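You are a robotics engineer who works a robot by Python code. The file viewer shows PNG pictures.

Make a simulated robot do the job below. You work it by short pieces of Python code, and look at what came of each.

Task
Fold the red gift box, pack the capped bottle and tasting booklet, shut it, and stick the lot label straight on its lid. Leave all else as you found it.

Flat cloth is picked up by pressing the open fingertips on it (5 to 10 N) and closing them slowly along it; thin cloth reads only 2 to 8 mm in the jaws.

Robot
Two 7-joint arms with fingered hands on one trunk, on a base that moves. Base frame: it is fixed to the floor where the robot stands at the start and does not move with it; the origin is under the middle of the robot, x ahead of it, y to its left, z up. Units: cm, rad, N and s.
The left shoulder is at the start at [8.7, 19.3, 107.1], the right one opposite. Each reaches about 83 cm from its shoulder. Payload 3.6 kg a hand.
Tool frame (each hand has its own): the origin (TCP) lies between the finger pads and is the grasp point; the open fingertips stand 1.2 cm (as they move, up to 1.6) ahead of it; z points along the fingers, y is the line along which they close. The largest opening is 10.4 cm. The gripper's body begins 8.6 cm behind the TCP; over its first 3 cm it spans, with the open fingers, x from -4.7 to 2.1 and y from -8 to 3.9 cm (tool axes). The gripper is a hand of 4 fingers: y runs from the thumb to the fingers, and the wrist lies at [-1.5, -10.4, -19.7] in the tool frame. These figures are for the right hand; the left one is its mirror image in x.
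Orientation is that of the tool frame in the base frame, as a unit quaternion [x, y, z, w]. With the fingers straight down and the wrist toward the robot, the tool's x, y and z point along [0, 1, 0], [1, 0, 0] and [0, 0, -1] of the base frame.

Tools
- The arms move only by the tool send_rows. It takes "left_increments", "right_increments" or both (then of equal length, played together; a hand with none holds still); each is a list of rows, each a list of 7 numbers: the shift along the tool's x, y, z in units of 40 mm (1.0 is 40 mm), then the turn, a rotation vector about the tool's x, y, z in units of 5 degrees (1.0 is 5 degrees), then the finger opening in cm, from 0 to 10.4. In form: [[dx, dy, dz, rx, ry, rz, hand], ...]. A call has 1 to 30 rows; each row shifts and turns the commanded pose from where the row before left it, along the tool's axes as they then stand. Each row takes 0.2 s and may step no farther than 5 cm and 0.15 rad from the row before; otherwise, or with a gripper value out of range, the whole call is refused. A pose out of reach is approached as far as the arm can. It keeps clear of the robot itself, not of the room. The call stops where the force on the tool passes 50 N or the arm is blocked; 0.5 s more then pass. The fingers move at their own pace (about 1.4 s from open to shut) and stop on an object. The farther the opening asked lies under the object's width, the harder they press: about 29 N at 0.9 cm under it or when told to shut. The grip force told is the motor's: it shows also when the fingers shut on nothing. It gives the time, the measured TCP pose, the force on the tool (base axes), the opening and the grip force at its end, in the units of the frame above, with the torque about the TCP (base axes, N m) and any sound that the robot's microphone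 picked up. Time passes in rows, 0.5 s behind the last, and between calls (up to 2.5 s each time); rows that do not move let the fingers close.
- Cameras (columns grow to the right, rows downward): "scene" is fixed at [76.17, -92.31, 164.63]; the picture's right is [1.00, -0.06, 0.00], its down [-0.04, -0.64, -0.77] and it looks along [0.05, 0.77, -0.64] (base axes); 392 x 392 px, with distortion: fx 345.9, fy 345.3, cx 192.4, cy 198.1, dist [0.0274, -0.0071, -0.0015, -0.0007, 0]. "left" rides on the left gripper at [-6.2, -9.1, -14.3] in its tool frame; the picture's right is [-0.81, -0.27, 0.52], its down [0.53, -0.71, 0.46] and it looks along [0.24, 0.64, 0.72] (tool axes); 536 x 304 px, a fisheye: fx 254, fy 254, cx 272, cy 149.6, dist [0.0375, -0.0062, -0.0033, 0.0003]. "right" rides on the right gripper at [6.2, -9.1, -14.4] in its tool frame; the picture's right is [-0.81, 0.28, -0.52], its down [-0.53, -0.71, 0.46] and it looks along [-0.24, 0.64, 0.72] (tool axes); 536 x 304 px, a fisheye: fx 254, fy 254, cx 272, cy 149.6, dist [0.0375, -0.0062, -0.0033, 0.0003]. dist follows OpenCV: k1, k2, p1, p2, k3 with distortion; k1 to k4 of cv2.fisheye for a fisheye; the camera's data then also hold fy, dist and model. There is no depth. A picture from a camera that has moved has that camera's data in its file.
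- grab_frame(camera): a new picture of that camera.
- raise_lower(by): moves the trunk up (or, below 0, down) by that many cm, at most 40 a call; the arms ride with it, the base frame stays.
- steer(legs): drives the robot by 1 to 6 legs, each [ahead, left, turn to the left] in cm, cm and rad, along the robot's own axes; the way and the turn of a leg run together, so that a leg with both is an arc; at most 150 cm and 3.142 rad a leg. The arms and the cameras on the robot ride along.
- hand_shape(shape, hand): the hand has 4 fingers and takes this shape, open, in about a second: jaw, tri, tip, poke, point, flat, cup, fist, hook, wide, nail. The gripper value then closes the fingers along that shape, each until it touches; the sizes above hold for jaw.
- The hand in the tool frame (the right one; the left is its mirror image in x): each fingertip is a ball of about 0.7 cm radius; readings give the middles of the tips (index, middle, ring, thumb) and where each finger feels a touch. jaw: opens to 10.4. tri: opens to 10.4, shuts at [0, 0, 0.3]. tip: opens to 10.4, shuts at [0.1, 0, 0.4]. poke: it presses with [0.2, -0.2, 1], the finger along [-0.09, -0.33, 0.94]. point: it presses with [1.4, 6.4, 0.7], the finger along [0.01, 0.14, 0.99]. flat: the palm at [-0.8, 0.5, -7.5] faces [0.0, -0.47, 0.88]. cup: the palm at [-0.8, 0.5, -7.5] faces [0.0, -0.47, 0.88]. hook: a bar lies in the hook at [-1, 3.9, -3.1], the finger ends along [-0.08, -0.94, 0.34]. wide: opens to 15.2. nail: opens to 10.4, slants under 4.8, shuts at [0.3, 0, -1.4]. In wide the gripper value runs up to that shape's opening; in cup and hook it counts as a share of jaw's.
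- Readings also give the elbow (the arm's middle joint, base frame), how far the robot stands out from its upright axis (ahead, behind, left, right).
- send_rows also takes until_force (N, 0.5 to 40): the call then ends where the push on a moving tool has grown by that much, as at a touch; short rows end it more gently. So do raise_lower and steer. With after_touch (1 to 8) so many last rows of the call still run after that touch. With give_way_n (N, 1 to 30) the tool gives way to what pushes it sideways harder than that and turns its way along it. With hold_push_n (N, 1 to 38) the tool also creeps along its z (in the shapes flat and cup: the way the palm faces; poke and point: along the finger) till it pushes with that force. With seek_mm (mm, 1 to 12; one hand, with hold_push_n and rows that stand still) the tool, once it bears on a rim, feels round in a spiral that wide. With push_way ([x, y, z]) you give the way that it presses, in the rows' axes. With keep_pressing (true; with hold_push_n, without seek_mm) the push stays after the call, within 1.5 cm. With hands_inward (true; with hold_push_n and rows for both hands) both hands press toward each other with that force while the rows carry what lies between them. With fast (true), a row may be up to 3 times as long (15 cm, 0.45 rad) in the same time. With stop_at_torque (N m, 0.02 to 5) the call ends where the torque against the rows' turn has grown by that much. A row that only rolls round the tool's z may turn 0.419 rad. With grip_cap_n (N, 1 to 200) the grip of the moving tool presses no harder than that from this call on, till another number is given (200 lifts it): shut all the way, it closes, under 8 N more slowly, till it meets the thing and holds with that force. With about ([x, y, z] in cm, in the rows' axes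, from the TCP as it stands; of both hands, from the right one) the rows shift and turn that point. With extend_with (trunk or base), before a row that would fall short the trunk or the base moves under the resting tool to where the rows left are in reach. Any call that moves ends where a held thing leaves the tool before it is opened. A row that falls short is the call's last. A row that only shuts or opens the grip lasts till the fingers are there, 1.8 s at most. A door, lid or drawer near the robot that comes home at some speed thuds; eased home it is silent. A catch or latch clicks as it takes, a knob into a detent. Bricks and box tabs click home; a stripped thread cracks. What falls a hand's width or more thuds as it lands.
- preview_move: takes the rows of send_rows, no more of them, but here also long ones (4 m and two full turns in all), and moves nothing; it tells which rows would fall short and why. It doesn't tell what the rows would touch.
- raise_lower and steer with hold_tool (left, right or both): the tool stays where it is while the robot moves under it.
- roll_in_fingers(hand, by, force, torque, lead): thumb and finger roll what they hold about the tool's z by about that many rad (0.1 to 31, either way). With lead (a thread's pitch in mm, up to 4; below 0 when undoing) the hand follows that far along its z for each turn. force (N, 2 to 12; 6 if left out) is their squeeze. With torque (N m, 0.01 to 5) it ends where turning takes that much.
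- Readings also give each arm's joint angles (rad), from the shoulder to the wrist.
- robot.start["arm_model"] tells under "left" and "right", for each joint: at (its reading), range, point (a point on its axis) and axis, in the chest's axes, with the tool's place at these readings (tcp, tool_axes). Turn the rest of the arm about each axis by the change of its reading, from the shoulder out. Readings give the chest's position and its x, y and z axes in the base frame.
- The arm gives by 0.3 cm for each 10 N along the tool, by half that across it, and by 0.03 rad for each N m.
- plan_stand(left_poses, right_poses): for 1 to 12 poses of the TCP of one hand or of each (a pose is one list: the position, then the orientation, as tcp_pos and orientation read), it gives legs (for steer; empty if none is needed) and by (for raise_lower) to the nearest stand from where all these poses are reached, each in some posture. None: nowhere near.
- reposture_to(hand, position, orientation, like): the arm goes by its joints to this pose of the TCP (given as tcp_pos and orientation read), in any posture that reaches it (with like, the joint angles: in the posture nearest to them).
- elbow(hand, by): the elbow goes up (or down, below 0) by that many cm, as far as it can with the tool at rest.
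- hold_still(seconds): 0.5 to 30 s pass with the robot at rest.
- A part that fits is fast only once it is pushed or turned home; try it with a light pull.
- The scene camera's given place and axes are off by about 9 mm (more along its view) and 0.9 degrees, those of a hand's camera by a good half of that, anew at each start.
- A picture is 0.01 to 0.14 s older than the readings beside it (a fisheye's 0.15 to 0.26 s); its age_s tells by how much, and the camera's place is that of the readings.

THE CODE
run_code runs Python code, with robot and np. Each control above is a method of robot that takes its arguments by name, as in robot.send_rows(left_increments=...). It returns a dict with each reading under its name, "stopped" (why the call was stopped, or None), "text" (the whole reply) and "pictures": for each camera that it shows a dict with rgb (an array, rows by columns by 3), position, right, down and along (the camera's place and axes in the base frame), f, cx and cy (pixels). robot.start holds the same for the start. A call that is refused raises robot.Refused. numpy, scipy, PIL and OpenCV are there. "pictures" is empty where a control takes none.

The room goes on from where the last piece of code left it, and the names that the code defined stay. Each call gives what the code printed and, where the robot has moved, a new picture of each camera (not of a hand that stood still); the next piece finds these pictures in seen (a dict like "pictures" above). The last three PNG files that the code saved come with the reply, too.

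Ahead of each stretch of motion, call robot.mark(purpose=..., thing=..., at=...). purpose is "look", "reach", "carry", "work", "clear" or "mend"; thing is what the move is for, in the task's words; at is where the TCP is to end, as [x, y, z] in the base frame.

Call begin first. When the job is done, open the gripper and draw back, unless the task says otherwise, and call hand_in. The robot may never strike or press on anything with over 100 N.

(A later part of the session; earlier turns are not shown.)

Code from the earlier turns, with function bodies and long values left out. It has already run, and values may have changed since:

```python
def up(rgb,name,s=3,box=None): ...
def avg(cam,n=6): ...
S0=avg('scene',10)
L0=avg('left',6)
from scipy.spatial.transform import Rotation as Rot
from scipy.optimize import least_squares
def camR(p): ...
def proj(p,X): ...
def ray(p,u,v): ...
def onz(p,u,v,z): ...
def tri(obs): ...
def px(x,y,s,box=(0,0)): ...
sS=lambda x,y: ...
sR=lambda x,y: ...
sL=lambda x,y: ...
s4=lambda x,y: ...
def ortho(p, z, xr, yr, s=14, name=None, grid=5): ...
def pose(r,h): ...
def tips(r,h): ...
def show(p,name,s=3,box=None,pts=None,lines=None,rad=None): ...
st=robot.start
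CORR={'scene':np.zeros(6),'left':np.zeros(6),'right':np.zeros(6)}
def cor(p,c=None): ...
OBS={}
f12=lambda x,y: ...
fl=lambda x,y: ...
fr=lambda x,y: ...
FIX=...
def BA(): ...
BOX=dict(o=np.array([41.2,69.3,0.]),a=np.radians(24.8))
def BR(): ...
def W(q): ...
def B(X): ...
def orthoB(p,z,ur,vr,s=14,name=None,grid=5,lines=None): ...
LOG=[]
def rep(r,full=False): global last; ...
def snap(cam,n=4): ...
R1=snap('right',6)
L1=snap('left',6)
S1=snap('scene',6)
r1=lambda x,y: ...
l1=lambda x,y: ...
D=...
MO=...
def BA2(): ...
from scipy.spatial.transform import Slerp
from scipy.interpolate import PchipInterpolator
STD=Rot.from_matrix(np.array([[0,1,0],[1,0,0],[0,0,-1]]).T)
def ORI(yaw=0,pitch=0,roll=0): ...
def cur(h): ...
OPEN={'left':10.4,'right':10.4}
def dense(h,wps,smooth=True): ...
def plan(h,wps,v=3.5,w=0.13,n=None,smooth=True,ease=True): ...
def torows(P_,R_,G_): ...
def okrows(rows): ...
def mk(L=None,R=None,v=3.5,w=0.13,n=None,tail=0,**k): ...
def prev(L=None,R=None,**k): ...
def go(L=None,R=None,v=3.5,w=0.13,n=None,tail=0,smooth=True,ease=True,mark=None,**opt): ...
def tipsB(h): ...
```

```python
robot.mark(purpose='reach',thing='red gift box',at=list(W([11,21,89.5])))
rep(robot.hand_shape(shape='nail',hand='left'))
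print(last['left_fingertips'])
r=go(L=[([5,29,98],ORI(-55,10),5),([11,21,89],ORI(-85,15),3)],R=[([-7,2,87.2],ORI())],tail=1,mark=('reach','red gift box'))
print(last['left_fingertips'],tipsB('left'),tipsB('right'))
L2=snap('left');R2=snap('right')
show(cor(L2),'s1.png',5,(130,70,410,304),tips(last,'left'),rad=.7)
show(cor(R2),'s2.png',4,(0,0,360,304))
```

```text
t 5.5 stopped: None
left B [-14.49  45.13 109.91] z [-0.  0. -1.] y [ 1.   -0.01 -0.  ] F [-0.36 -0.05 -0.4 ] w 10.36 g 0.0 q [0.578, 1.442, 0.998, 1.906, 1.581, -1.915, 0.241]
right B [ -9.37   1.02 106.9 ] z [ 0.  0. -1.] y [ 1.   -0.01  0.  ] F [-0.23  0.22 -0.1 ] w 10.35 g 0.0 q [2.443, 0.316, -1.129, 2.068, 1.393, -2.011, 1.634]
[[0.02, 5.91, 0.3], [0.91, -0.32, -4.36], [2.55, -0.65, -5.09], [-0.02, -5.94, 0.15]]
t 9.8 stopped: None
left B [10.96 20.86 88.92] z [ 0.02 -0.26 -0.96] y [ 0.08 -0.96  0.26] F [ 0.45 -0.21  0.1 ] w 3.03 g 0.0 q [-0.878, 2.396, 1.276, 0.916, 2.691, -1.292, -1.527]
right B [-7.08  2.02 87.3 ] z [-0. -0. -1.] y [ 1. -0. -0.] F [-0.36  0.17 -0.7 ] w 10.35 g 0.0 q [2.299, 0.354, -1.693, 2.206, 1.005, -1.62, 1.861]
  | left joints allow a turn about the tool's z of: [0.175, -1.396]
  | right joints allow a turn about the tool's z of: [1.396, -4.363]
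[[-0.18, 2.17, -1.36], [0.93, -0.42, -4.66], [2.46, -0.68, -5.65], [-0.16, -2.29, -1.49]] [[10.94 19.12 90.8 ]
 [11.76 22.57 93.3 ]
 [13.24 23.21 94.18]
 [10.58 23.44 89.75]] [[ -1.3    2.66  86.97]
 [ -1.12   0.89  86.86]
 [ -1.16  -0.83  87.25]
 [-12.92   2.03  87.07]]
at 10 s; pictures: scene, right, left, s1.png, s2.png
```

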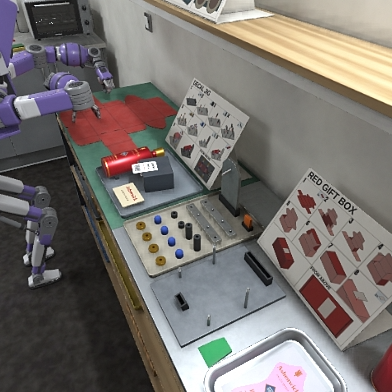

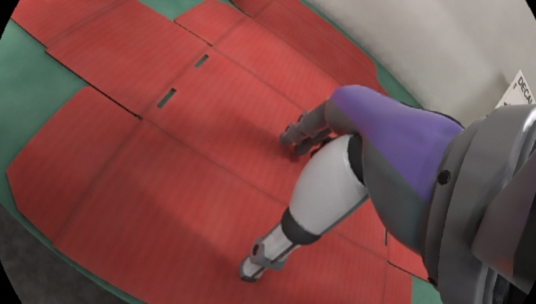

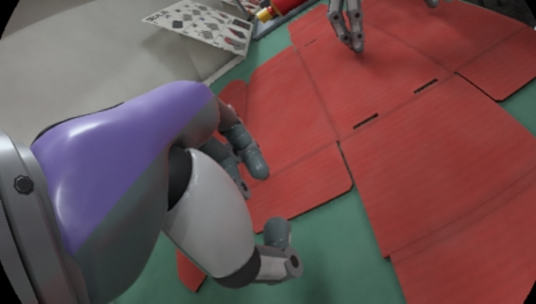

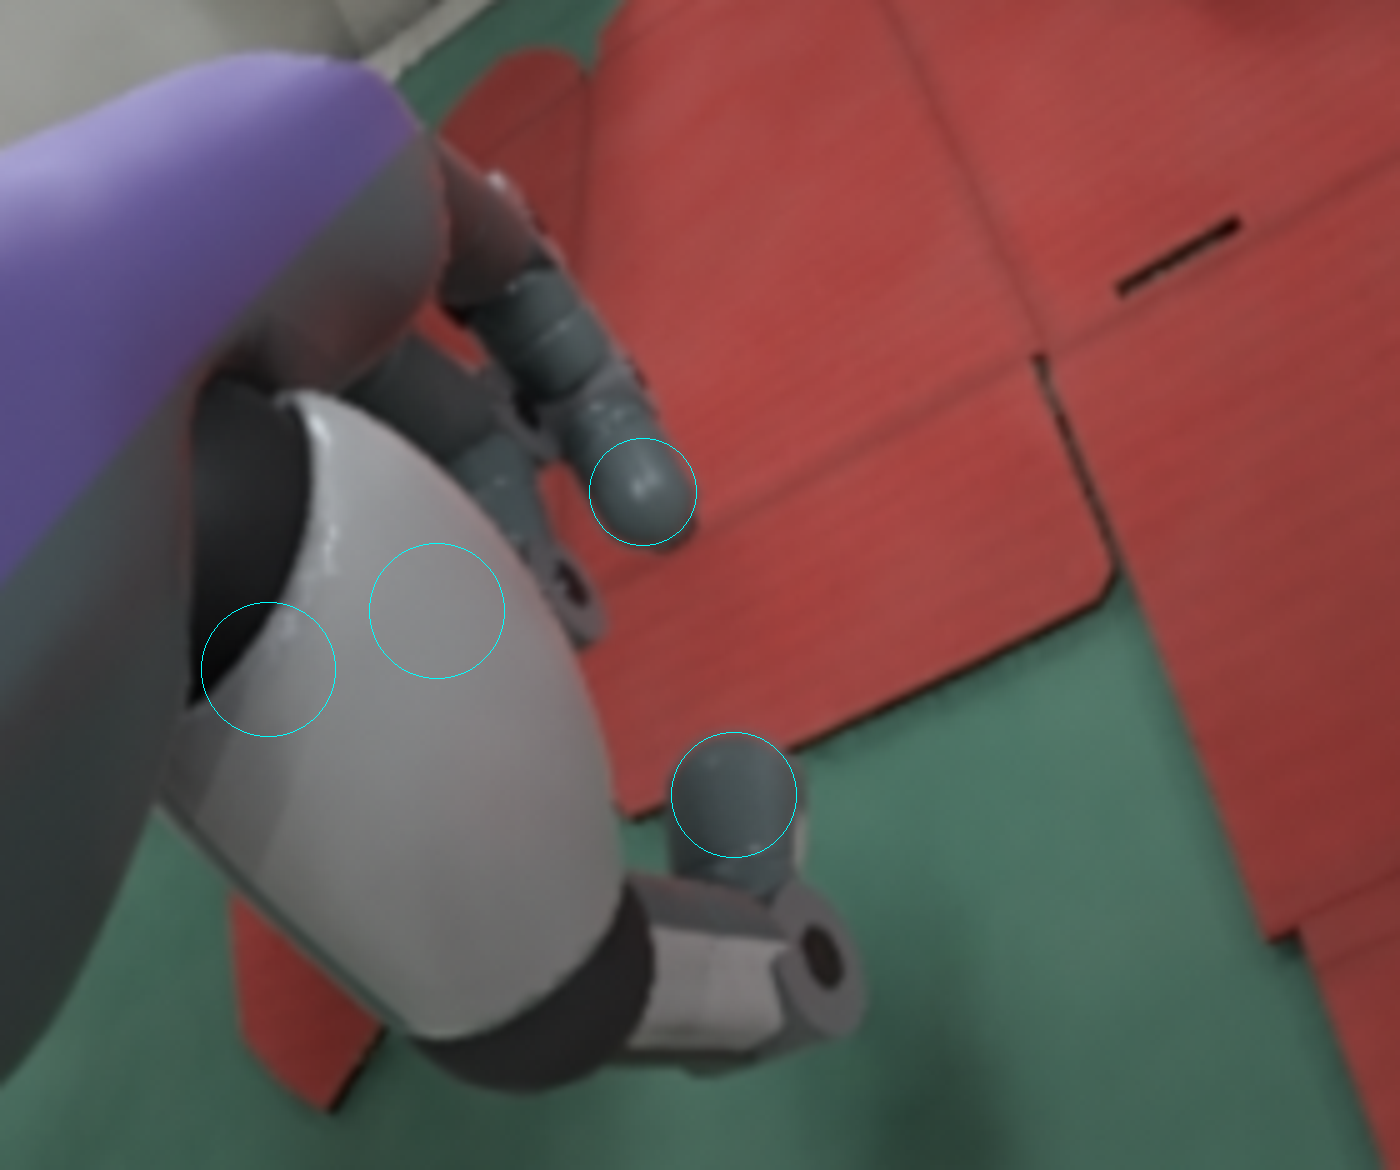

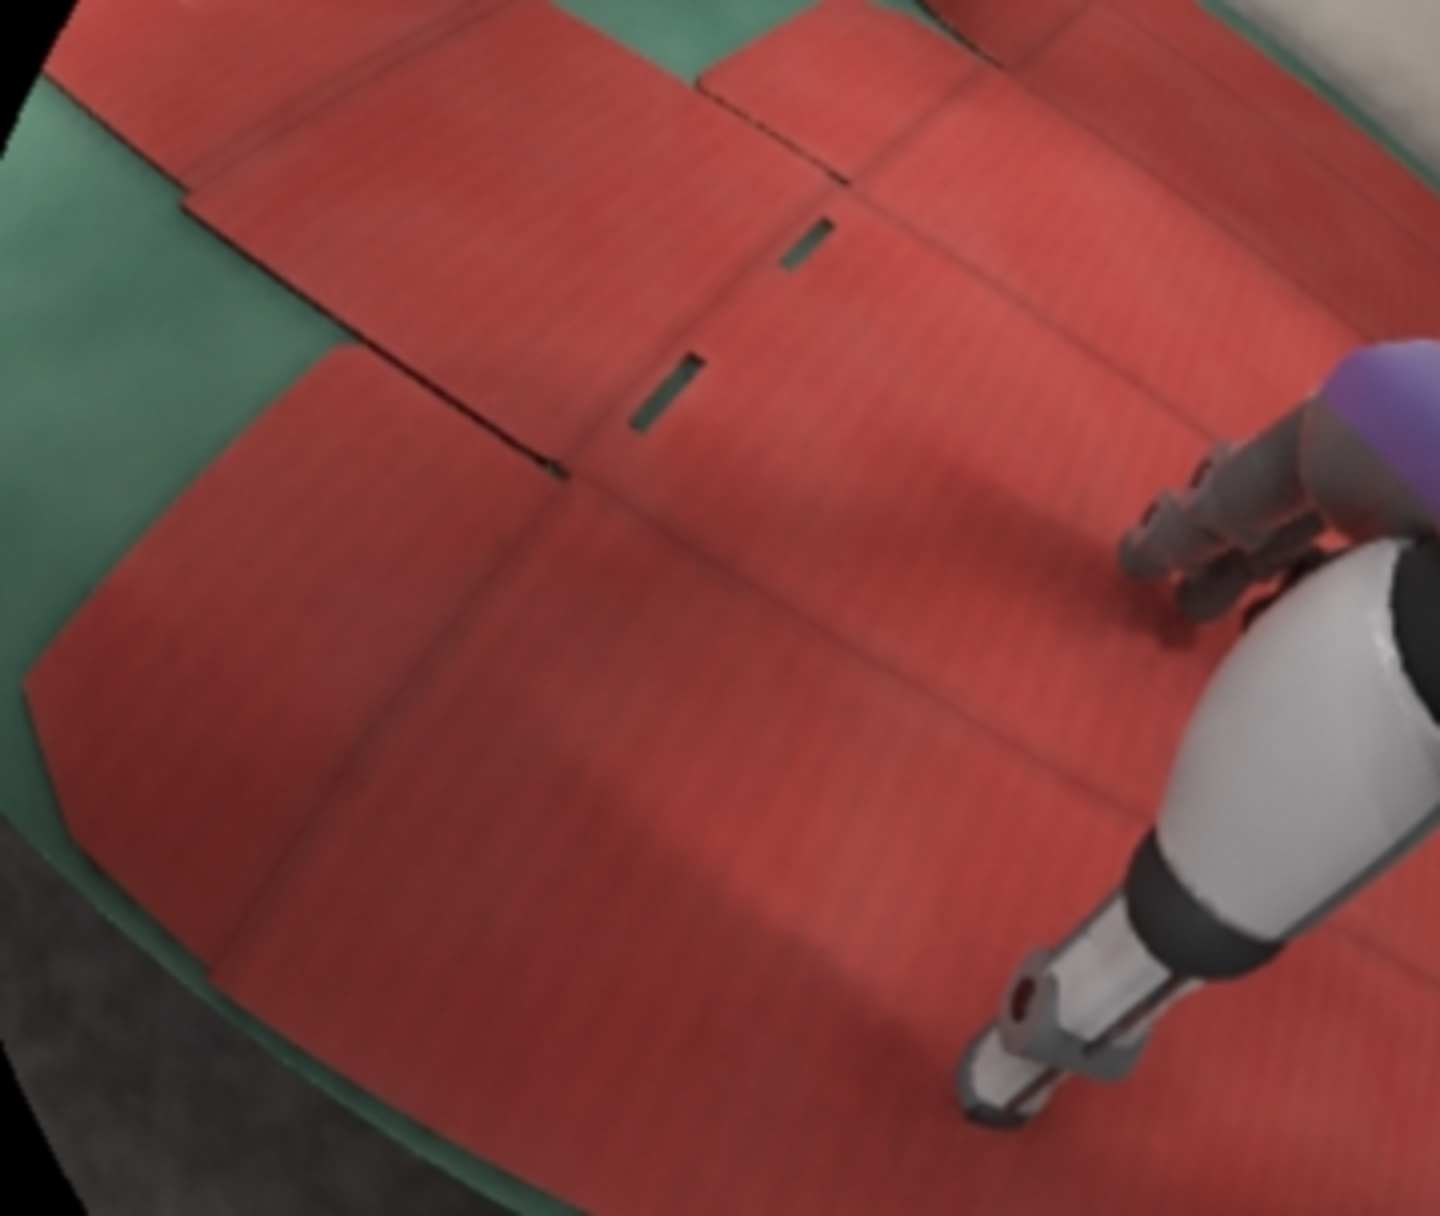

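```python
def toolray(p,r,h,u,v,x):
    c=cor(p); P_,R_=pose(r,h); o=R_.inv().apply(c['position']-P_); d=R_.inv().apply(ray(c,u,v)); return o+d*(x-o[0])/d[0]
for x in(-0.9,-1.1): print('IP',toolray(L2,last,'left',*px(820,955,5,(130,70)),x),'open IP',toolray(L0,st,'left',*px(672,980,5,(170,80)),x))
for x in(-0.2,-0.7): print('nail thumb',toolray(L2,last,'left',*px(800,770,5,(130,70)),x),'nail index',toolray(L2,last,'left',*px(680,547,5,(130,70)),x))
up(L2['rgb'],'s1.png',10,(220,130,320,295))
def touch(h,d,dist,f,step=0.4,**opt):
    p,R=cur(h); d=np.array(d,float); d/=np.linalg.norm(d); n=int(np.ceil(dist/step))
    row=[*map(float,R.inv().apply(d)*dist/n/4),0,0,0,float(OPEN[h])]
    return rep(robot.send_rows(**{h+'_increments':[row]*n},until_force=f,**opt))
def still(h,n=2,g=None,**opt):
    if g is not None: OPEN[h]=g
    return rep(robot.send_rows(**{h+'_increments':[[0,0,0,0,0,0,float(OPEN[h])]]*n},**opt))
robot.mark(purpose='work',thing='red gift box',at=list(W([-7,2,85.8])))
touch('right',[0,0,-1],2.2,3); print(tipsB('right'))
still('right',4,hold_push_n=14,keep_pressing=True); print(tipsB('right'))
```

```text
IP [-0.9  -4.63 -2.39] open IP [-0.9  -5.17 -1.71]
IP [-1.1  -4.76 -2.84] open IP [-1.1  -5.27 -2.19]
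nail thumb [-0.2  -1.49  0.5 ] nail index [-0.2   1.49 -0.82]
nail thumb [-0.7  -2.07 -0.76] nail index [-0.7   0.64 -1.96]
t 11.1 stopped: stopped in row 4 (right hand): the force on the tool changed by as much as was asked; the commanded pose now lies on the row's line, as far along as the tool got
left B [10.94 20.85 88.93] z [ 0.02 -0.26 -0.96] y [ 0.08 -0.96  0.26] F [ 0.4  -0.08 -0.6 ] w 3.03 g 0.1 q [-0.878, 2.396, 1.276, 0.916, 2.691, -1.293, -1.527]
right B [-7.07  2.11 86.43] z [ 0. -0. -1.] y [ 1.   -0.01  0.  ] F [-0.67 -0.24  0.4 ] w 10.39 g 0.1 q [2.281, 0.353, -1.705, 2.204, 0.977, -1.618, 1.866]
  | right_touch: [-, [-0.74, 6.25, 1.2], -, -]
  | right joints allow a turn about the tool's z of: [1.396, -4.363]
  | stopped in row 4 (right hand): the force on the tool changed by as much as was asked; the commanded pose now lies on the row's line, as far along as the tool got
[[ -1.29   2.74  86.13]
 [ -1.11   0.97  86.03]
 [ -1.15  -0.75  86.41]
 [-12.9    2.14  86.17]]
t 12.4 stopped: None
left B [11.   20.9  88.97] z [ 0.02 -0.26 -0.96] y [ 0.08 -0.96  0.26] F [0.22 0.23 0.4 ] w 3.03 g 0.1 q [-0.878, 2.396, 1.276, 0.916, 2.691, -1.293, -1.529]
right B [-6.91  2.03 86.31] z [ 0.02 -0.   -1.  ] y [1.   0.   0.02] F [-3.04 -1.99 13.2 ] w 10.4 g 0.1 q [2.276, 0.349, -1.716, 2.213, 0.946, -1.623, 1.874]
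  | left_mean force: [0.03, 0.1, 0.08]
  | right_mean force: [-1.42, -1.72, 10.22]
  | right_still pressing with: 14
  | right_touch: [-, [-0.93, 6.07, 1.15], -, [-0.07, -6.03, 0.96]]
  | right joints allow a turn about the tool's z of: [1.396, -4.363]
[[ -1.13   2.7   86.14]
 [ -0.94   0.93  86.04]
 [ -0.98  -0.79  86.42]
 [-12.89   2.05  85.95]]
at 12 s; pictures: scene, right, s1.png
```

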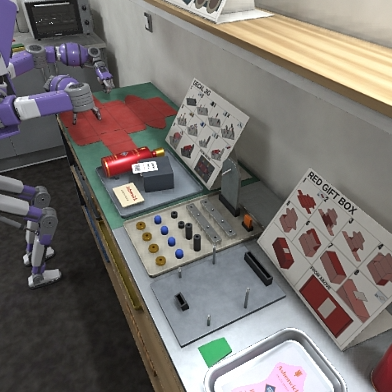

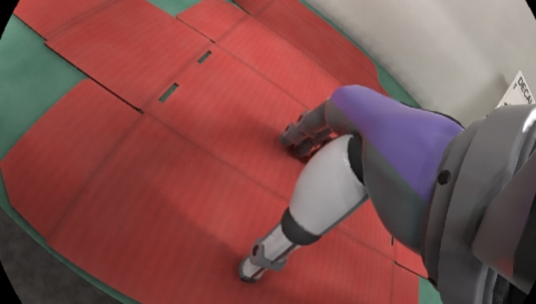

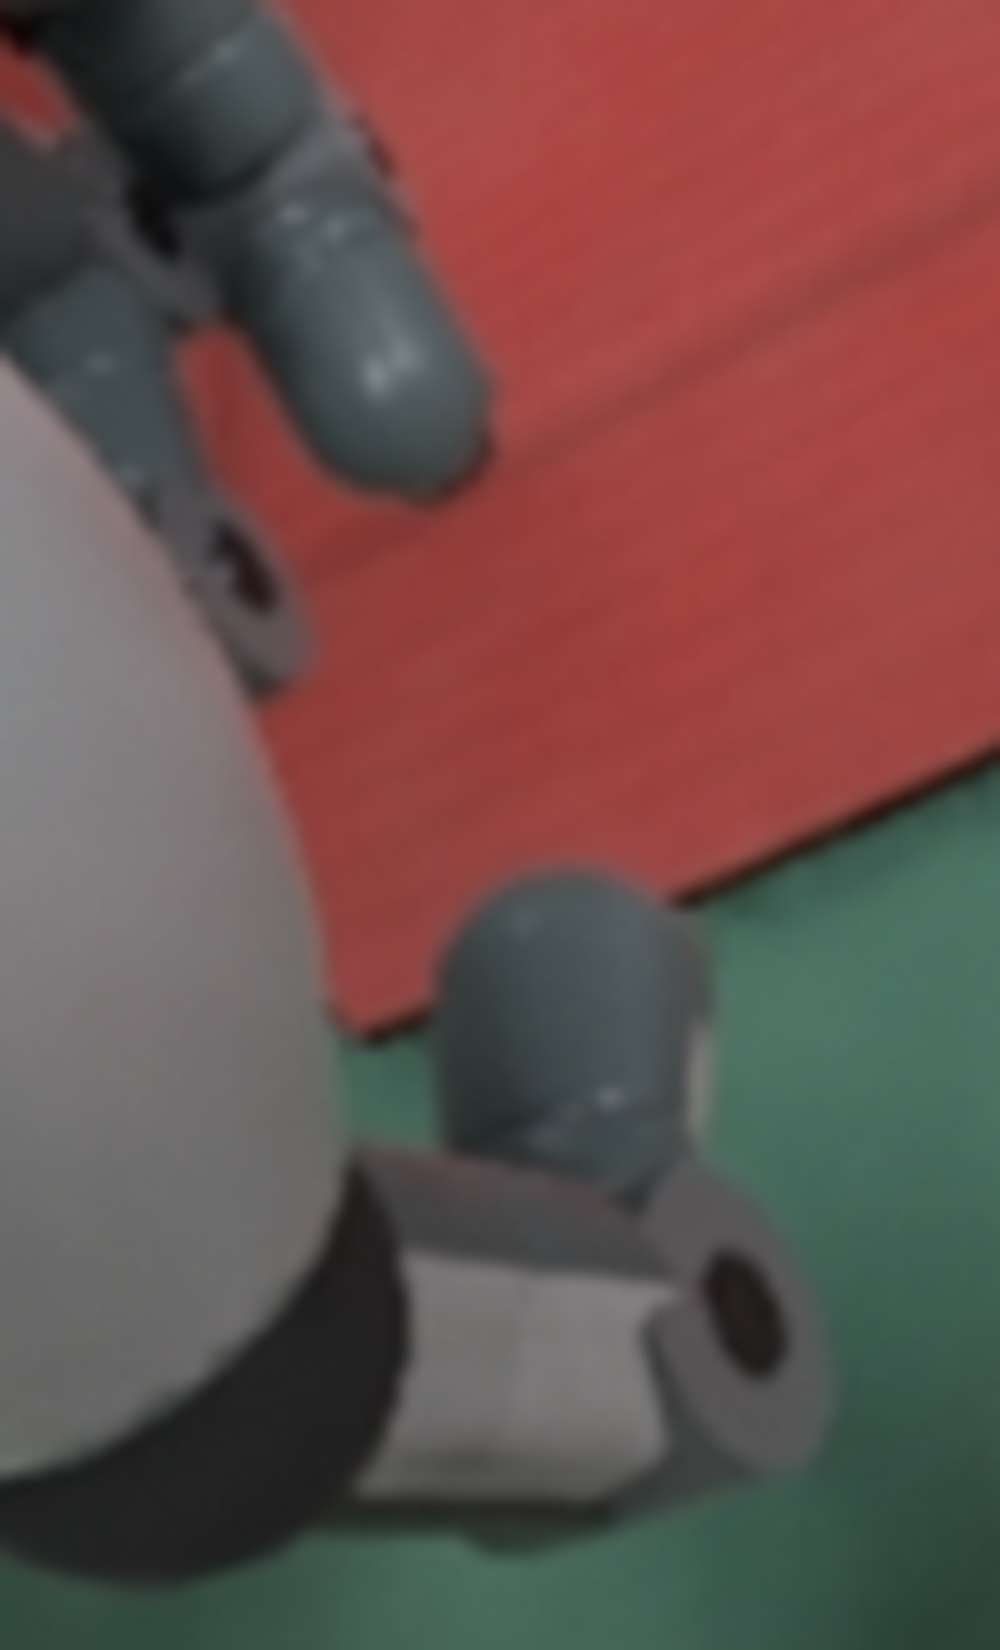

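```python
l2=lambda x,y:(L2,*px(x,y,5,(130,70))); r2=lambda x,y:(R2,*px(x,y,4))
MO+=[(lambda d:(d['ec'],d['ee']),[l2(628,813)]),
(lambda d:(d['hw'],d['hl']),[l2(1040,352),r2(850,185)]),
(lambda d:(d['su'],d['sv']),[l2(1179,257),r2(807,243)]),
(lambda d:(-d['su'],d['sv']),[r2(667,392)]),
(lambda d:(d['ow'],d['oe']),[l2(1268,936)]),
(lambda d:(-d['ow'],d['oe']),[r2(181,203)]),
(lambda d:(d['du'],d['dv']),[l2(329,1105)]),
(lambda d:(-d['ec'],d['ee']),[r2(24,683)]),
(lambda d:(-d['hw'],d['hl']),[r2(568,478)]),
(lambda d:(d['hw']+d['H'],d['lv']),[r2(1008,69)]),
]
TL2=tips(LOG[2],'left')
FIX+=[(*l2(641,488),TL2[0],1.0),(*l2(731,797),TL2[3],1.0)]
import inspect
def BA3(zfix=85.17):
    names=list(OBS); X0=np.array([tri([(cor(p),u,v) for p,u,v in OBS[n]])[0] for n in names])
    cams=['scene','left','right']; dk=list(D); nd=len(dk)
    def res(x):
        C={c:x[6*i:6*i+6] for i,c in enumerate(cams)}; d=dict(zip(dk,x[18:18+nd])); bo=x[18+nd:21+nd]; X=x[21+nd:].reshape(-1,3); r=[];cache={}
        def g(p):
            if id(p) not in cache: cache[id(p)]=cor(p,C[p['cam']])
            return cache[id(p)]
        c,s=np.cos(bo[2]),np.sin(bo[2])
        for f,ob in MO:
            u_,v_=f(d); Xi=np.array([bo[0]+c*u_-s*v_,bo[1]+s*u_+c*v_,d['z']])
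            for p,u,v in ob: r+=list((proj(g(p),Xi)[0]-[u,v])/0.6)
        for n,Xi in zip(names,X):
            for p,u,v in OBS[n]: r+=list((proj(g(p),Xi)[0]-[u,v])/0.6)
        for p,u,v,Xi,sg in FIX: r+=list((proj(g(p),Xi)[0]-[u,v])/sg)
        for c in cams:
            k=1 if c=='scene' else .6
            r+=list(C[c][:3]/(np.array([.7,.7,1.6])*k))+list(C[c][3:]/(.012*k))
        r+=[(d[k]-D[k])/1. for k in dk]; r+=[(d['z']-zfix)/0.05]*8
        return np.array(r)
    s=least_squares(res,np.r_[np.concatenate([CORR[c] for c in cams]),[D[k] for k in dk],BOX['o'][:2],BOX['a'],X0.ravel()],loss='soft_l1')
    for i,c in enumerate(cams): CORR[c]=s.x[6*i:6*i+6]; print(c,CORR[c][:3],np.degrees(CORR[c][3:]))
    D.update(dict(zip(dk,map(float,s.x[18:18+nd])))); bo=s.x[18+nd:21+nd]; BOX['o']=np.array([bo[0],bo[1],0]);BOX['a']=bo[2]
    print({k:round(v,2) for k,v in D.items()},BOX, np.degrees(bo[2]), 'rms',np.sqrt(np.mean(s.fun**2)), np.abs(s.fun).max())
    PT=dict(zip(names,s.x[21+nd:].reshape(-1,3)))
    print([np.round(proj(cor(p),X)[0]-[u,v],1) for p,u,v,X,sg in FIX])
    return PT
PT=BA3(); ZT=85.17; ZM=85.0
L3=snap('left')
orthoB(L3,ZT,(-8,26),(5,32),36,'s1.png',grid=1)
orthoB(R2,ZT,(-19,20),(0,28),32,'s2.png',grid=1)
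print(cur('left')[0],tipsB('left'))
```

```text
scene [-0.86  0.6  -0.18] [0.39 0.16 0.47]
left [-0.4 -0.3  1.4] [-0.12 -0.13  0.32]
right [-0.08  0.12 -1.21] [-0.11  0.    0.2 ]
{'hw': 6.32, 'hl': 13.99, 'H': 11.33, 'ev': 13.93, 'ee': 19.62, 'oe': 25.64, 'se': 26.3, 'ie': 37.37, 'iw': 5.55, 'ow': 6.3, 'le': 29.46, 'lv': 13.18, 'du': 22.67, 'dv': 23.42, 'su': 3.25, 'sv': 13.62, 'eg': 6.59, 'ec': 15.7, 'z': 85.17} {'o': array([40.78, 69.32,  0.  ]), 'a': np.float64(0.4383587503578809)} 25.116106308135443 rms 0.7125958572871384 2.6810573790296153
[array([0.7, 0.2]), array([-0.2,  0.7]), array([1.3, 0.6]), array([0.2, 0.3]), array([-0.5,  1.2]), array([-1. ,  0.7]), array([-2.9, -0.9]), array([0.1, 1.2]), array([-0.9,  0.5]), array([ 3. , -5.3]), array([-0.2,  1. ]), array([-0.3, -1.2])]
[11.16 21.15 88.97] [[11.15 19.41 90.85]
 [11.96 22.87 93.35]
 [13.44 23.51 94.23]
 [10.77 23.73 89.8 ]]
at 12 s; pictures: s1.png, s2.png
```

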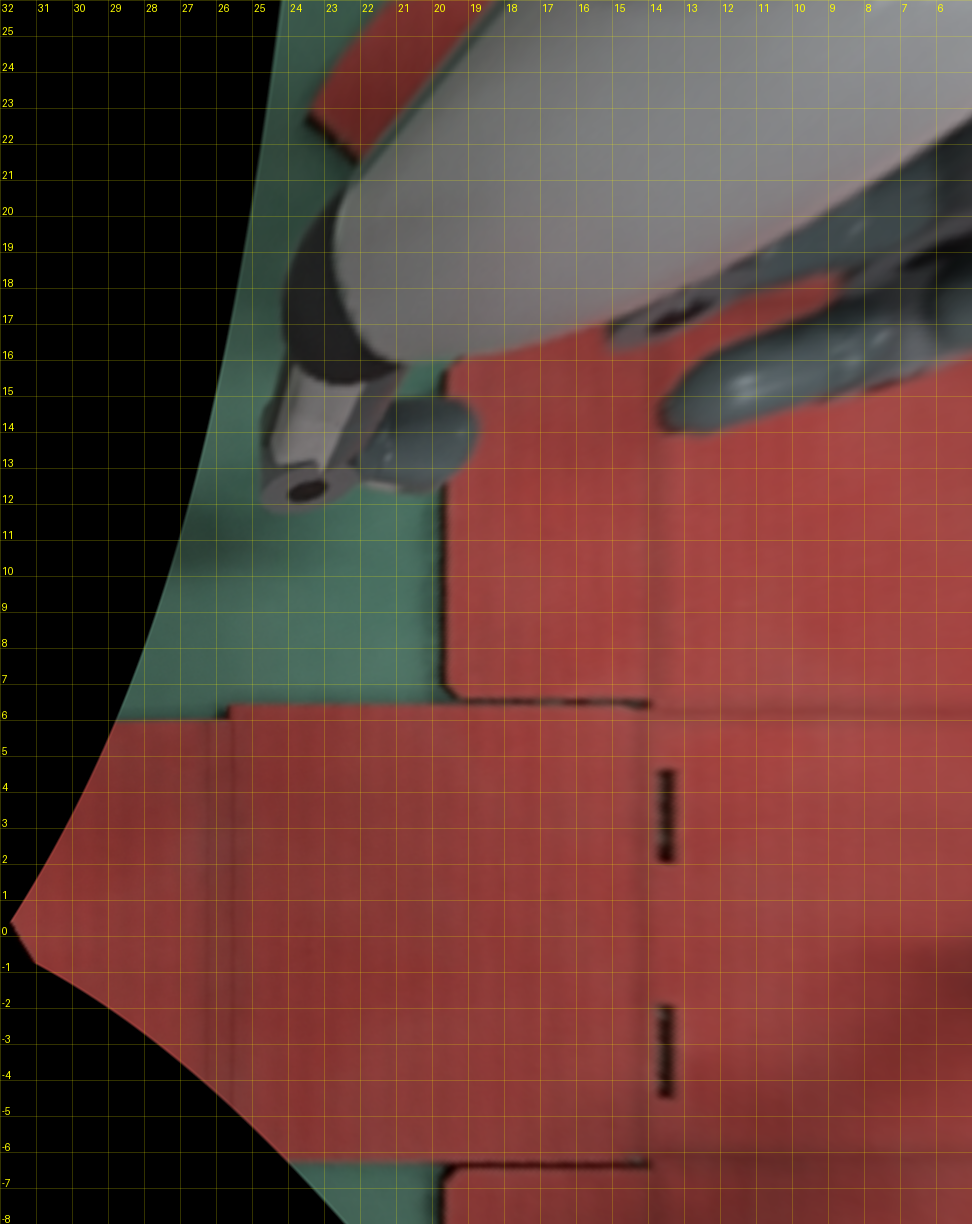

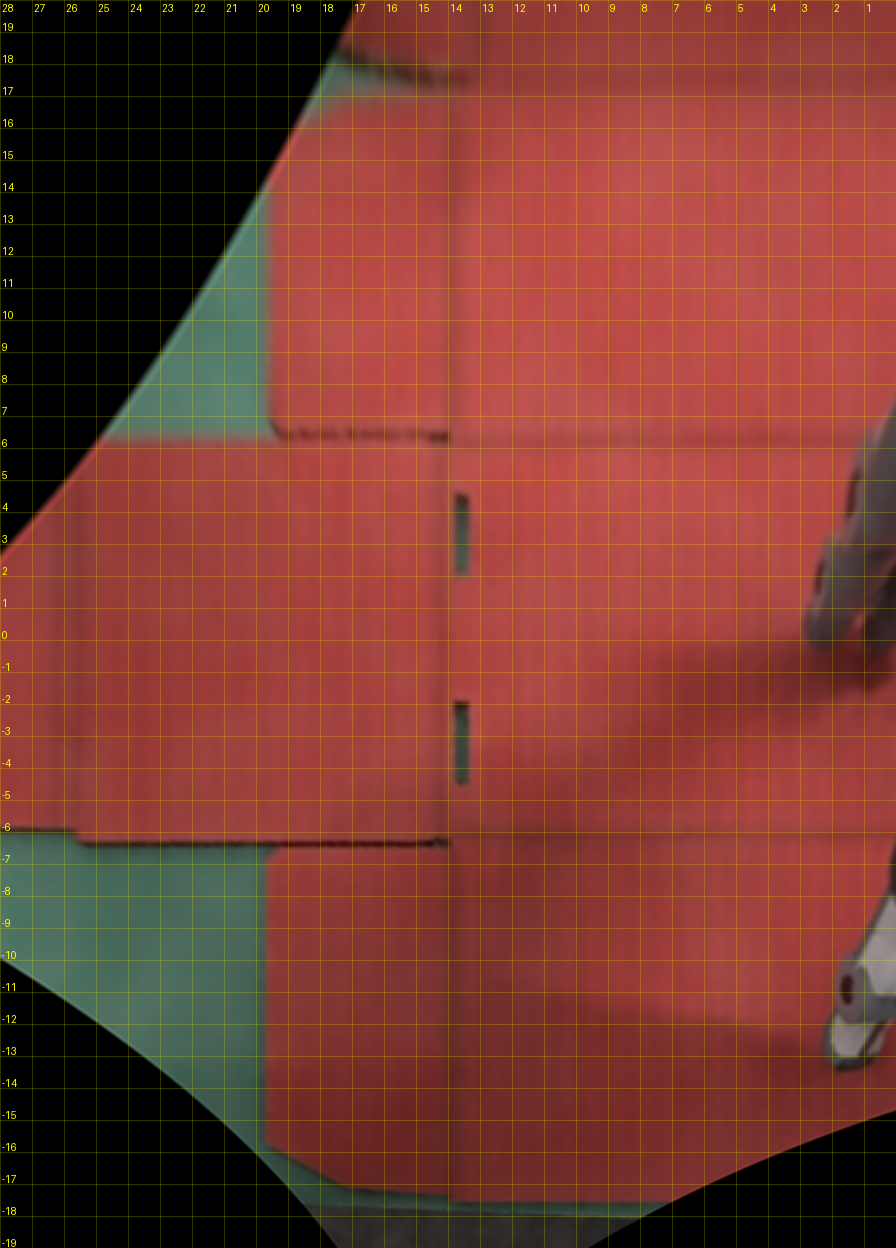

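```python
D.update(hw=6.2,hl=14.2,ev=13.8,ee=19.7,H=11.35,se=26.35)
p,R=cur('left')
r=go(L=[(p+[0,-2.55,-3.3],ORI(-88,13))],v=1.5,mark=('reach','red gift box'))
touch('left',[0,0,-1],1.5,2,step=0.2); print(tipsB('left'))
L4=snap('left'); show(cor(L4),'s1.png',7,(200,110,380,304))
```

```text
t 14.6 stopped: None
left B [11.08 18.63 85.48] z [ 0.01 -0.22 -0.97] y [ 0.03 -0.97  0.22] F [1.05 0.83 0.3 ] w 3.04 g 0.1 q [-0.942, 2.459, 1.314, 0.909, 2.628, -1.265, -1.545]
right B [-6.85  2.21 86.22] z [ 0.02 -0.   -1.  ] y [1.   0.   0.02] F [-5.31 -2.37 14.8 ] w 9.54 g 0.1 q [2.279, 0.349, -1.712, 2.215, 0.951, -1.628, 1.876]
  | right_still pressing with: 14
  | right_touch: [-, [-0.88, 6.13, 1.09], -, [0.25, -6.06, 0.84]]
  | left joints allow a turn about the tool's z of: [0.175, -1.222]
t 16.5 stopped: stopped in row 6 (left hand): the force on the tool changed by as much as was asked; the commanded pose now lies on the row's line, as far along as the tool got
left B [11.05 18.7  84.88] z [ 0.01 -0.22 -0.97] y [ 0.03 -0.97  0.22] F [-0.12 -0.72  1.3 ] w 3.04 g 0.1 q [-0.955, 2.461, 1.314, 0.906, 2.627, -1.257, -1.553]
right B [-6.67  2.21 86.16] z [ 0.03 -0.   -1.  ] y [ 1.   -0.    0.03] F [-4.36 -2.7  16.4 ] w 9.4 g 0.0 q [2.279, 0.349, -1.712, 2.217, 0.948, -1.63, 1.878]
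  | left_touch: [-, -, -, [0.01, -4.61, -1.18]]
  | right_still pressing with: 14
  | right_touch: [-, [-0.9, 6.2, 1.22], -, [0.12, -5.93, 0.92]]
  | left joints allow a turn about the tool's z of: [0.175, -1.222]
  | stopped in row 6 (left hand): the force on the tool changed by as much as was asked; the commanded pose now lies on the row's line, as far along as the tool got
[[10.93 16.88 86.69]
 [11.92 20.18 89.33]
 [13.43 20.71 90.24]
 [10.8  21.26 85.82]]
at 18 s; pictures: scene, right, left, s1.png
```

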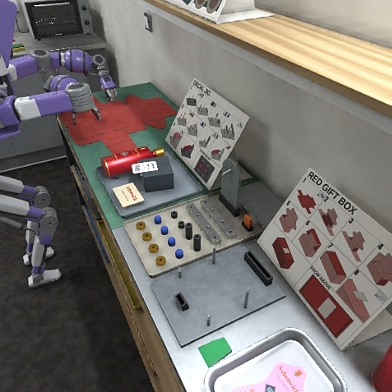

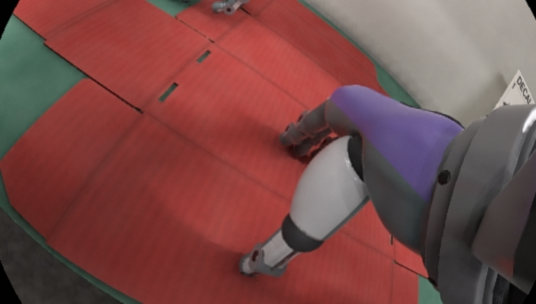

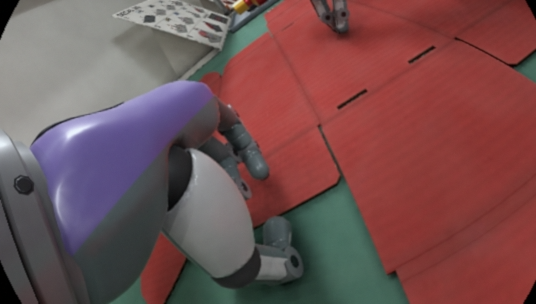

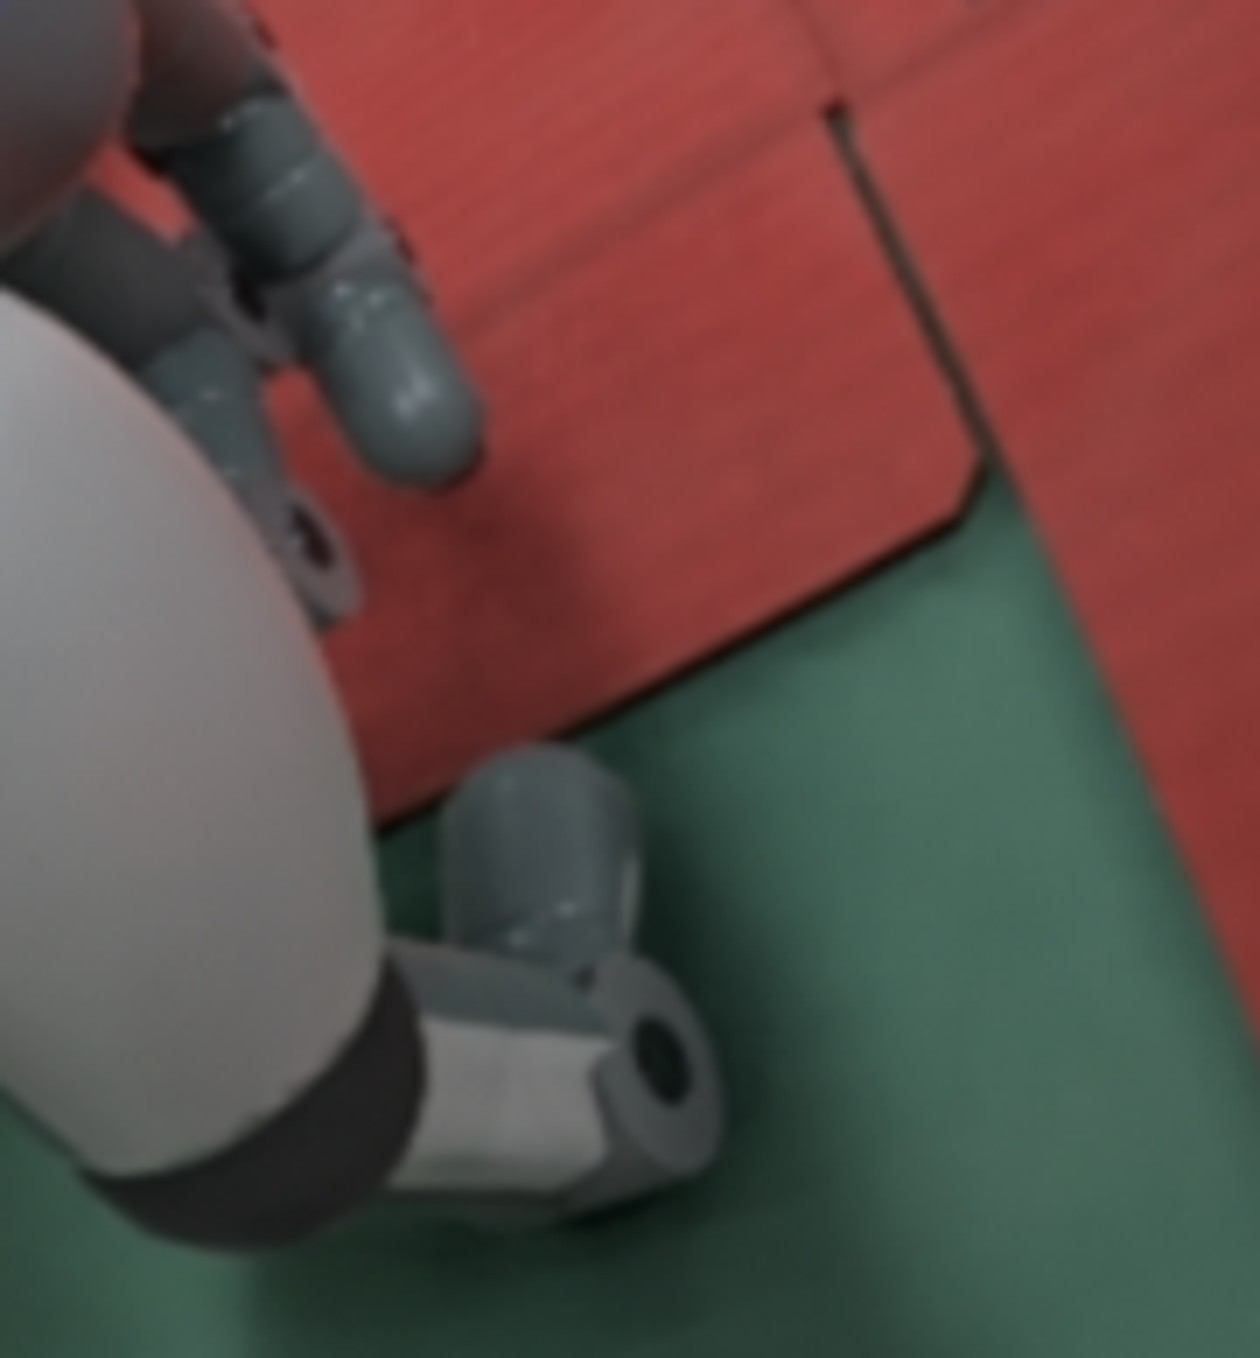

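```python
def at(X,R,off): return np.array(X,float)-R.apply(off)
NT=np.array([-0.16,-1.55,-0.82])  # left thumb nail at 3 cm
R=ORI(-89,3.5)
r=go(L=[(at([10.8,20.4,85.2],R,NT),R)],v=1,w=0.06,mark=('reach','red gift box'))
touch('left',[0,0,-1],0.8,2,step=0.1); print(tipsB('left'))
```

```text
t 19.3 stopped: None
left B [11.09 18.72 84.49] z [ 0.   -0.06 -1.  ] y [ 0.02 -1.    0.06] F [ 0.05 -0.36  0.5 ] w 3.13 g 0.1 q [-0.883, 2.499, 1.232, 0.951, 2.512, -1.23, -1.459]
right B [-6.67  2.25 86.13] z [ 0.03 -0.   -1.  ] y [ 1.   -0.    0.03] F [-3.24 -2.68 15.4 ] w 9.45 g 0.0 q [2.279, 0.347, -1.71, 2.213, 0.951, -1.63, 1.876]
  | left_touch: [[-0.68, 1.9, -0.7], -, -, -]
  | right_still pressing with: 14
  | right_touch: [-, [-0.9, 6.16, 1.24], -, [0.3, -6.18, 0.73]]
  | left joints allow a turn about the tool's z of: [0.0, -1.047]
t 20.6 stopped: stopped in row 3 (left hand): the force on the tool changed by as much as was asked; the commanded pose now lies on the row's line, as far along as the tool got
left B [11.12 18.61 84.58] z [ 0.   -0.06 -1.  ] y [ 0.02 -1.    0.06] F [-0.98  0.02  1.5 ] w 2.97 g 0.1 q [-0.883, 2.501, 1.234, 0.949, 2.513, -1.232, -1.459]
right B [-6.71  2.22 86.12] z [ 0.02 -0.   -1.  ] y [ 1.   -0.    0.02] F [-2.93 -2.71 14.2 ] w 9.45 g 0.1 q [2.278, 0.349, -1.709, 2.215, 0.955, -1.628, 1.874]
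  | left_touch: [[-0.61, 1.75, -0.61], -, -, -]
  | right_still pressing with: 14
  | right_touch: [-, [-0.78, 6.16, 1.07], -, [0.34, -6.1, 0.88]]
  | left joints allow a turn about the tool's z of: [0.0, -1.047]
  | stopped in row 3 (left hand): the force on the tool changed by as much as was asked; the commanded pose now lies on the row's line, as far along as the tool got
[[10.95 16.53 86.12]
 [12.03 19.33 89.21]
 [13.56 19.68 90.18]
 [10.91 20.98 85.93]]
at 21 s; pictures: scene, left
```

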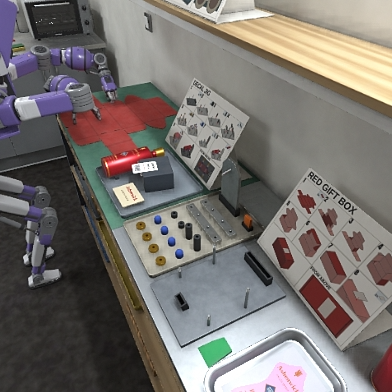

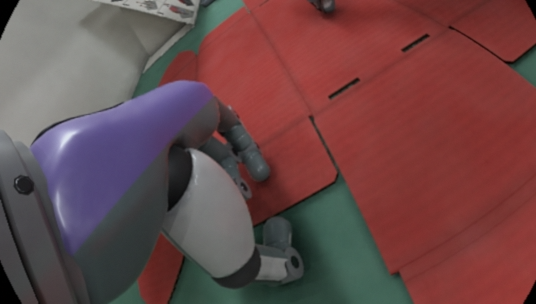

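```python
R=ORI(-89,5.5)
r=go(L=[(at([10.8,20.4,85.45],R,[-0.16,-2.3,-0.8]),R,4.4)],v=1,w=0.06,n=2,tail=1,mark=('reach','red gift box'))
print(last['left_fingertips'],tipsB('left'))
touch('left',[0,0,-1],0.9,2,step=0.1); print(tipsB('left'))
```

```text
t 22.2 stopped: None
left B [10.89 18.05 84.83] z [ 0.  -0.1 -1. ] y [ 0.02 -1.    0.1 ] F [-0.13 -0.05  0.2 ] w 4.44 g 0.1 q [-0.894, 2.489, 1.251, 0.963, 2.534, -1.225, -1.468]
right B [-6.7   2.24 86.12] z [ 0.02 -0.   -1.  ] y [ 1.   -0.    0.02] F [-1.71 -2.95 14.3 ] w 9.45 g 0.0 q [2.278, 0.349, -1.709, 2.215, 0.953, -1.628, 1.874]
  | right_still pressing with: 14
  | right_touch: [-, [-0.86, 6.11, 1.08], -, [0.34, -6.07, 0.96]]
  | left joints allow a turn about the tool's z of: [0.175, -1.047]
[[-0.16, 3.03, -1.29], [0.93, -0.42, -4.66], [2.46, -0.68, -5.65], [-0.08, -3.04, -1.5]] [[10.79 15.15 86.41]
 [11.8  18.93 89.43]
 [13.32 19.32 90.39]
 [10.74 21.22 86.03]]
t 23.7 stopped: stopped in row 4 (left hand): the force on the tool changed by as much as was asked; the commanded pose now lies on the row's line, as far along as the tool got
left B [11.06 18.06 84.59] z [ 0.  -0.1 -1. ] y [ 0.02 -1.    0.1 ] F [-0.48 -0.55  0.  ] w 4.44 g 0.0 q [-0.897, 2.491, 1.251, 0.96, 2.534, -1.223, -1.471]
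right B [-6.67  2.24 86.11] z [ 0.02 -0.   -1.  ] y [ 1.   -0.    0.02] F [-2.35 -2.43 14.3 ] w 9.45 g 0.1 q [2.278, 0.349, -1.709, 2.215, 0.953, -1.628, 1.874]
  | left_touch: [-, -, -, [0.34, -3.18, -0.71]]
  | right_still pressing with: 14
  | right_touch: [-, [-0.88, 6.26, 1.2], -, [0.27, -6.07, 0.96]]
  | left joints allow a turn about the tool's z of: [0.175, -1.047]
  | stopped in row 4 (left hand): the force on the tool changed by as much as was asked; the commanded pose now lies on the row's line, as far along as the tool got
[[10.96 15.16 86.17]
 [11.98 18.94 89.19]
 [13.5  19.32 90.14]
 [10.92 21.22 85.79]]
at 24 s; pictures: scene, left
```

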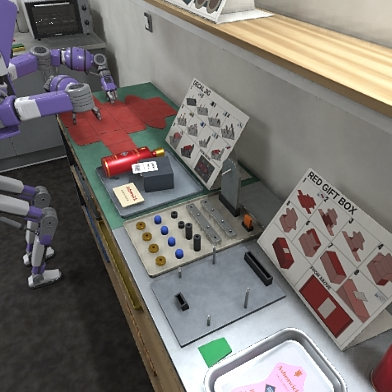

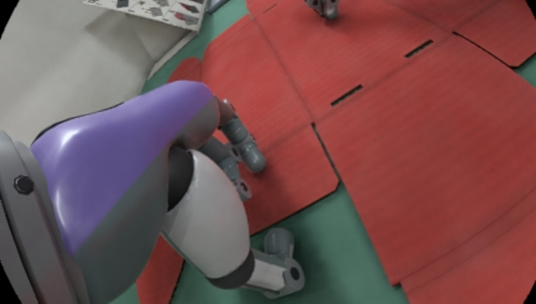

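```python
robot.mark(purpose='work',thing='red gift box',at=list(W([11,16.6,84.55])))
touch('left',[0,-1,-0.03],1.6,5,step=0.15); print(tipsB('left'))
L4=snap('left'); show(cor(L4),'s1.png',7,(200,110,380,304))
```

```text
t 26.9 stopped: stopped in row 11 (left hand): the force on the tool changed by as much as was asked; the commanded pose now lies on the row's line, as far along as the tool got
left B [11.06 16.97 84.61] z [ 0.   -0.09 -1.  ] y [ 0.02 -1.    0.09] F [0.96 4.63 0.5 ] w 4.41 g 0.1 q [-0.894, 2.505, 1.251, 0.972, 2.531, -1.206, -1.452]
right B [-6.66  2.23 86.11] z [ 0.02 -0.   -1.  ] y [ 1.   -0.    0.02] F [-2.15 -1.75 14.8 ] w 9.45 g 0.0 q [2.278, 0.351, -1.709, 2.215, 0.953, -1.628, 1.874]
  | left_touch: [-, -, -, [0.11, -2.67, -0.74]]
  | right_still pressing with: 14
  | right_touch: [-, [-0.92, 6.19, 1.04], -, [0.26, -6.12, 0.9]]
  | left joints allow a turn about the tool's z of: [0.0, -1.047]
  | stopped in row 11 (left hand): the force on the tool changed by as much as was asked; the commanded pose now lies on the row's line, as far along as the tool got
[[10.96 14.08 86.18]
 [11.97 17.85 89.21]
 [13.49 18.23 90.17]
 [10.91 20.14 85.82]]
at 28 s; pictures: scene, left, s1.png
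```

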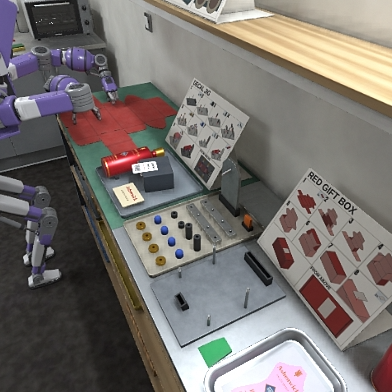

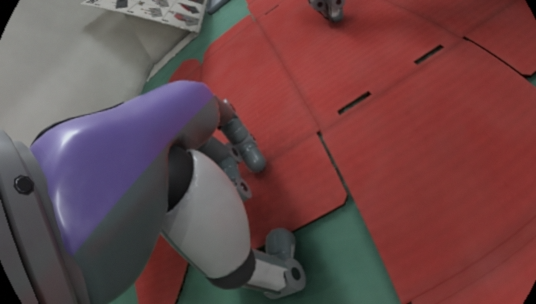

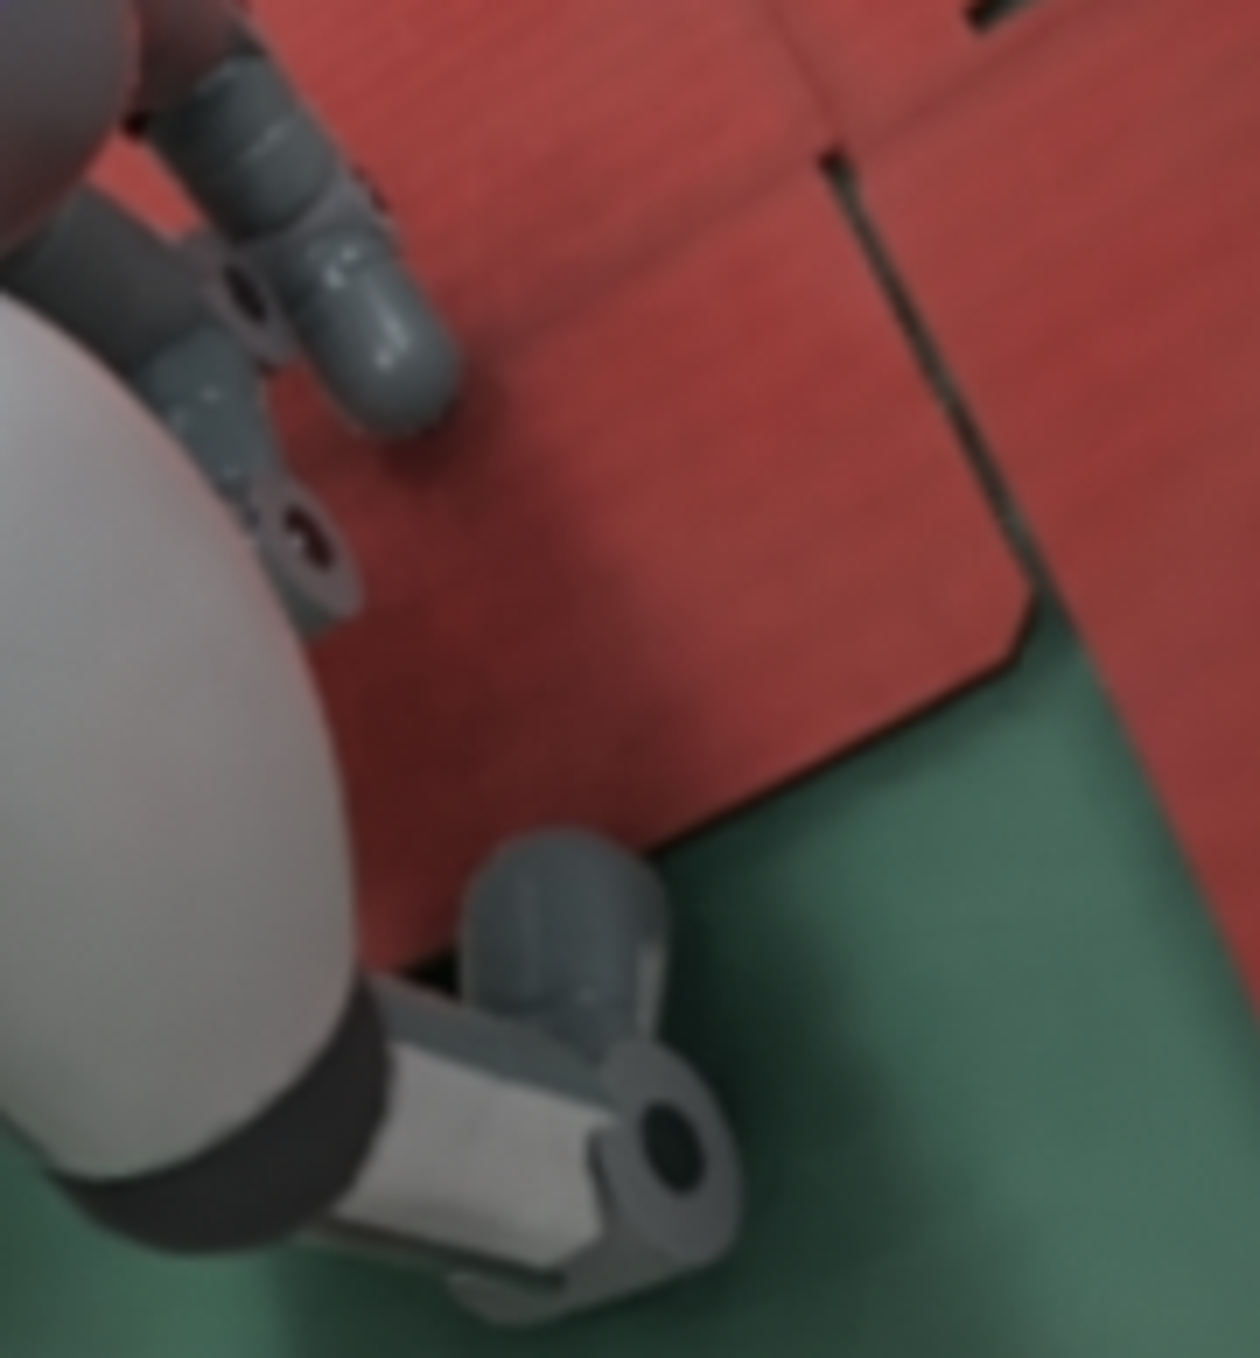

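```python
p,R=cur('left')
r=go(L=[(p+[0,-0.07,0.1],R),(p+[0,-0.11,0.5],R),(p+[0,-0.2,1.0],R)],v=0.2,tail=2,ease=False,mark=('work','red gift box'))
L4=snap('left'); show(cor(L4),'s1.png',7,(200,110,380,304)); R4=snap('right'); show(cor(R4),'s2.png',9,(150,0,300,70))
```

```text
t 30.5 stopped: None
left B [11.04 16.93 85.49] z [ 0.   -0.09 -1.  ] y [ 0.02 -1.    0.09] F [1.25 5.27 0.  ] w 4.42 g 0.0 q [-0.878, 2.501, 1.251, 0.981, 2.529, -1.213, -1.436]
right B [-6.65  2.24 86.13] z [ 0.02 -0.   -1.  ] y [ 1.   -0.    0.02] F [-2.17 -2.52 15.4 ] w 9.56 g 0.1 q [2.279, 0.351, -1.71, 2.215, 0.951, -1.63, 1.874]
  | left_mean force: [-2.24, 5.11, -0.24]
  | left_touch: [-, -, -, [0.21, -2.57, -0.63]]
  | right_mean force: [-0.52, -3.53, 14.36]
  | right_still pressing with: 14
  | right_touch: [-, [-0.92, 6.2, 1.13], -, [0.3, -6.07, 0.88]]
  | left joints allow a turn about the tool's z of: [0.0, -1.047]
at 33 s; pictures: scene, left, s1.png, s2.png
```

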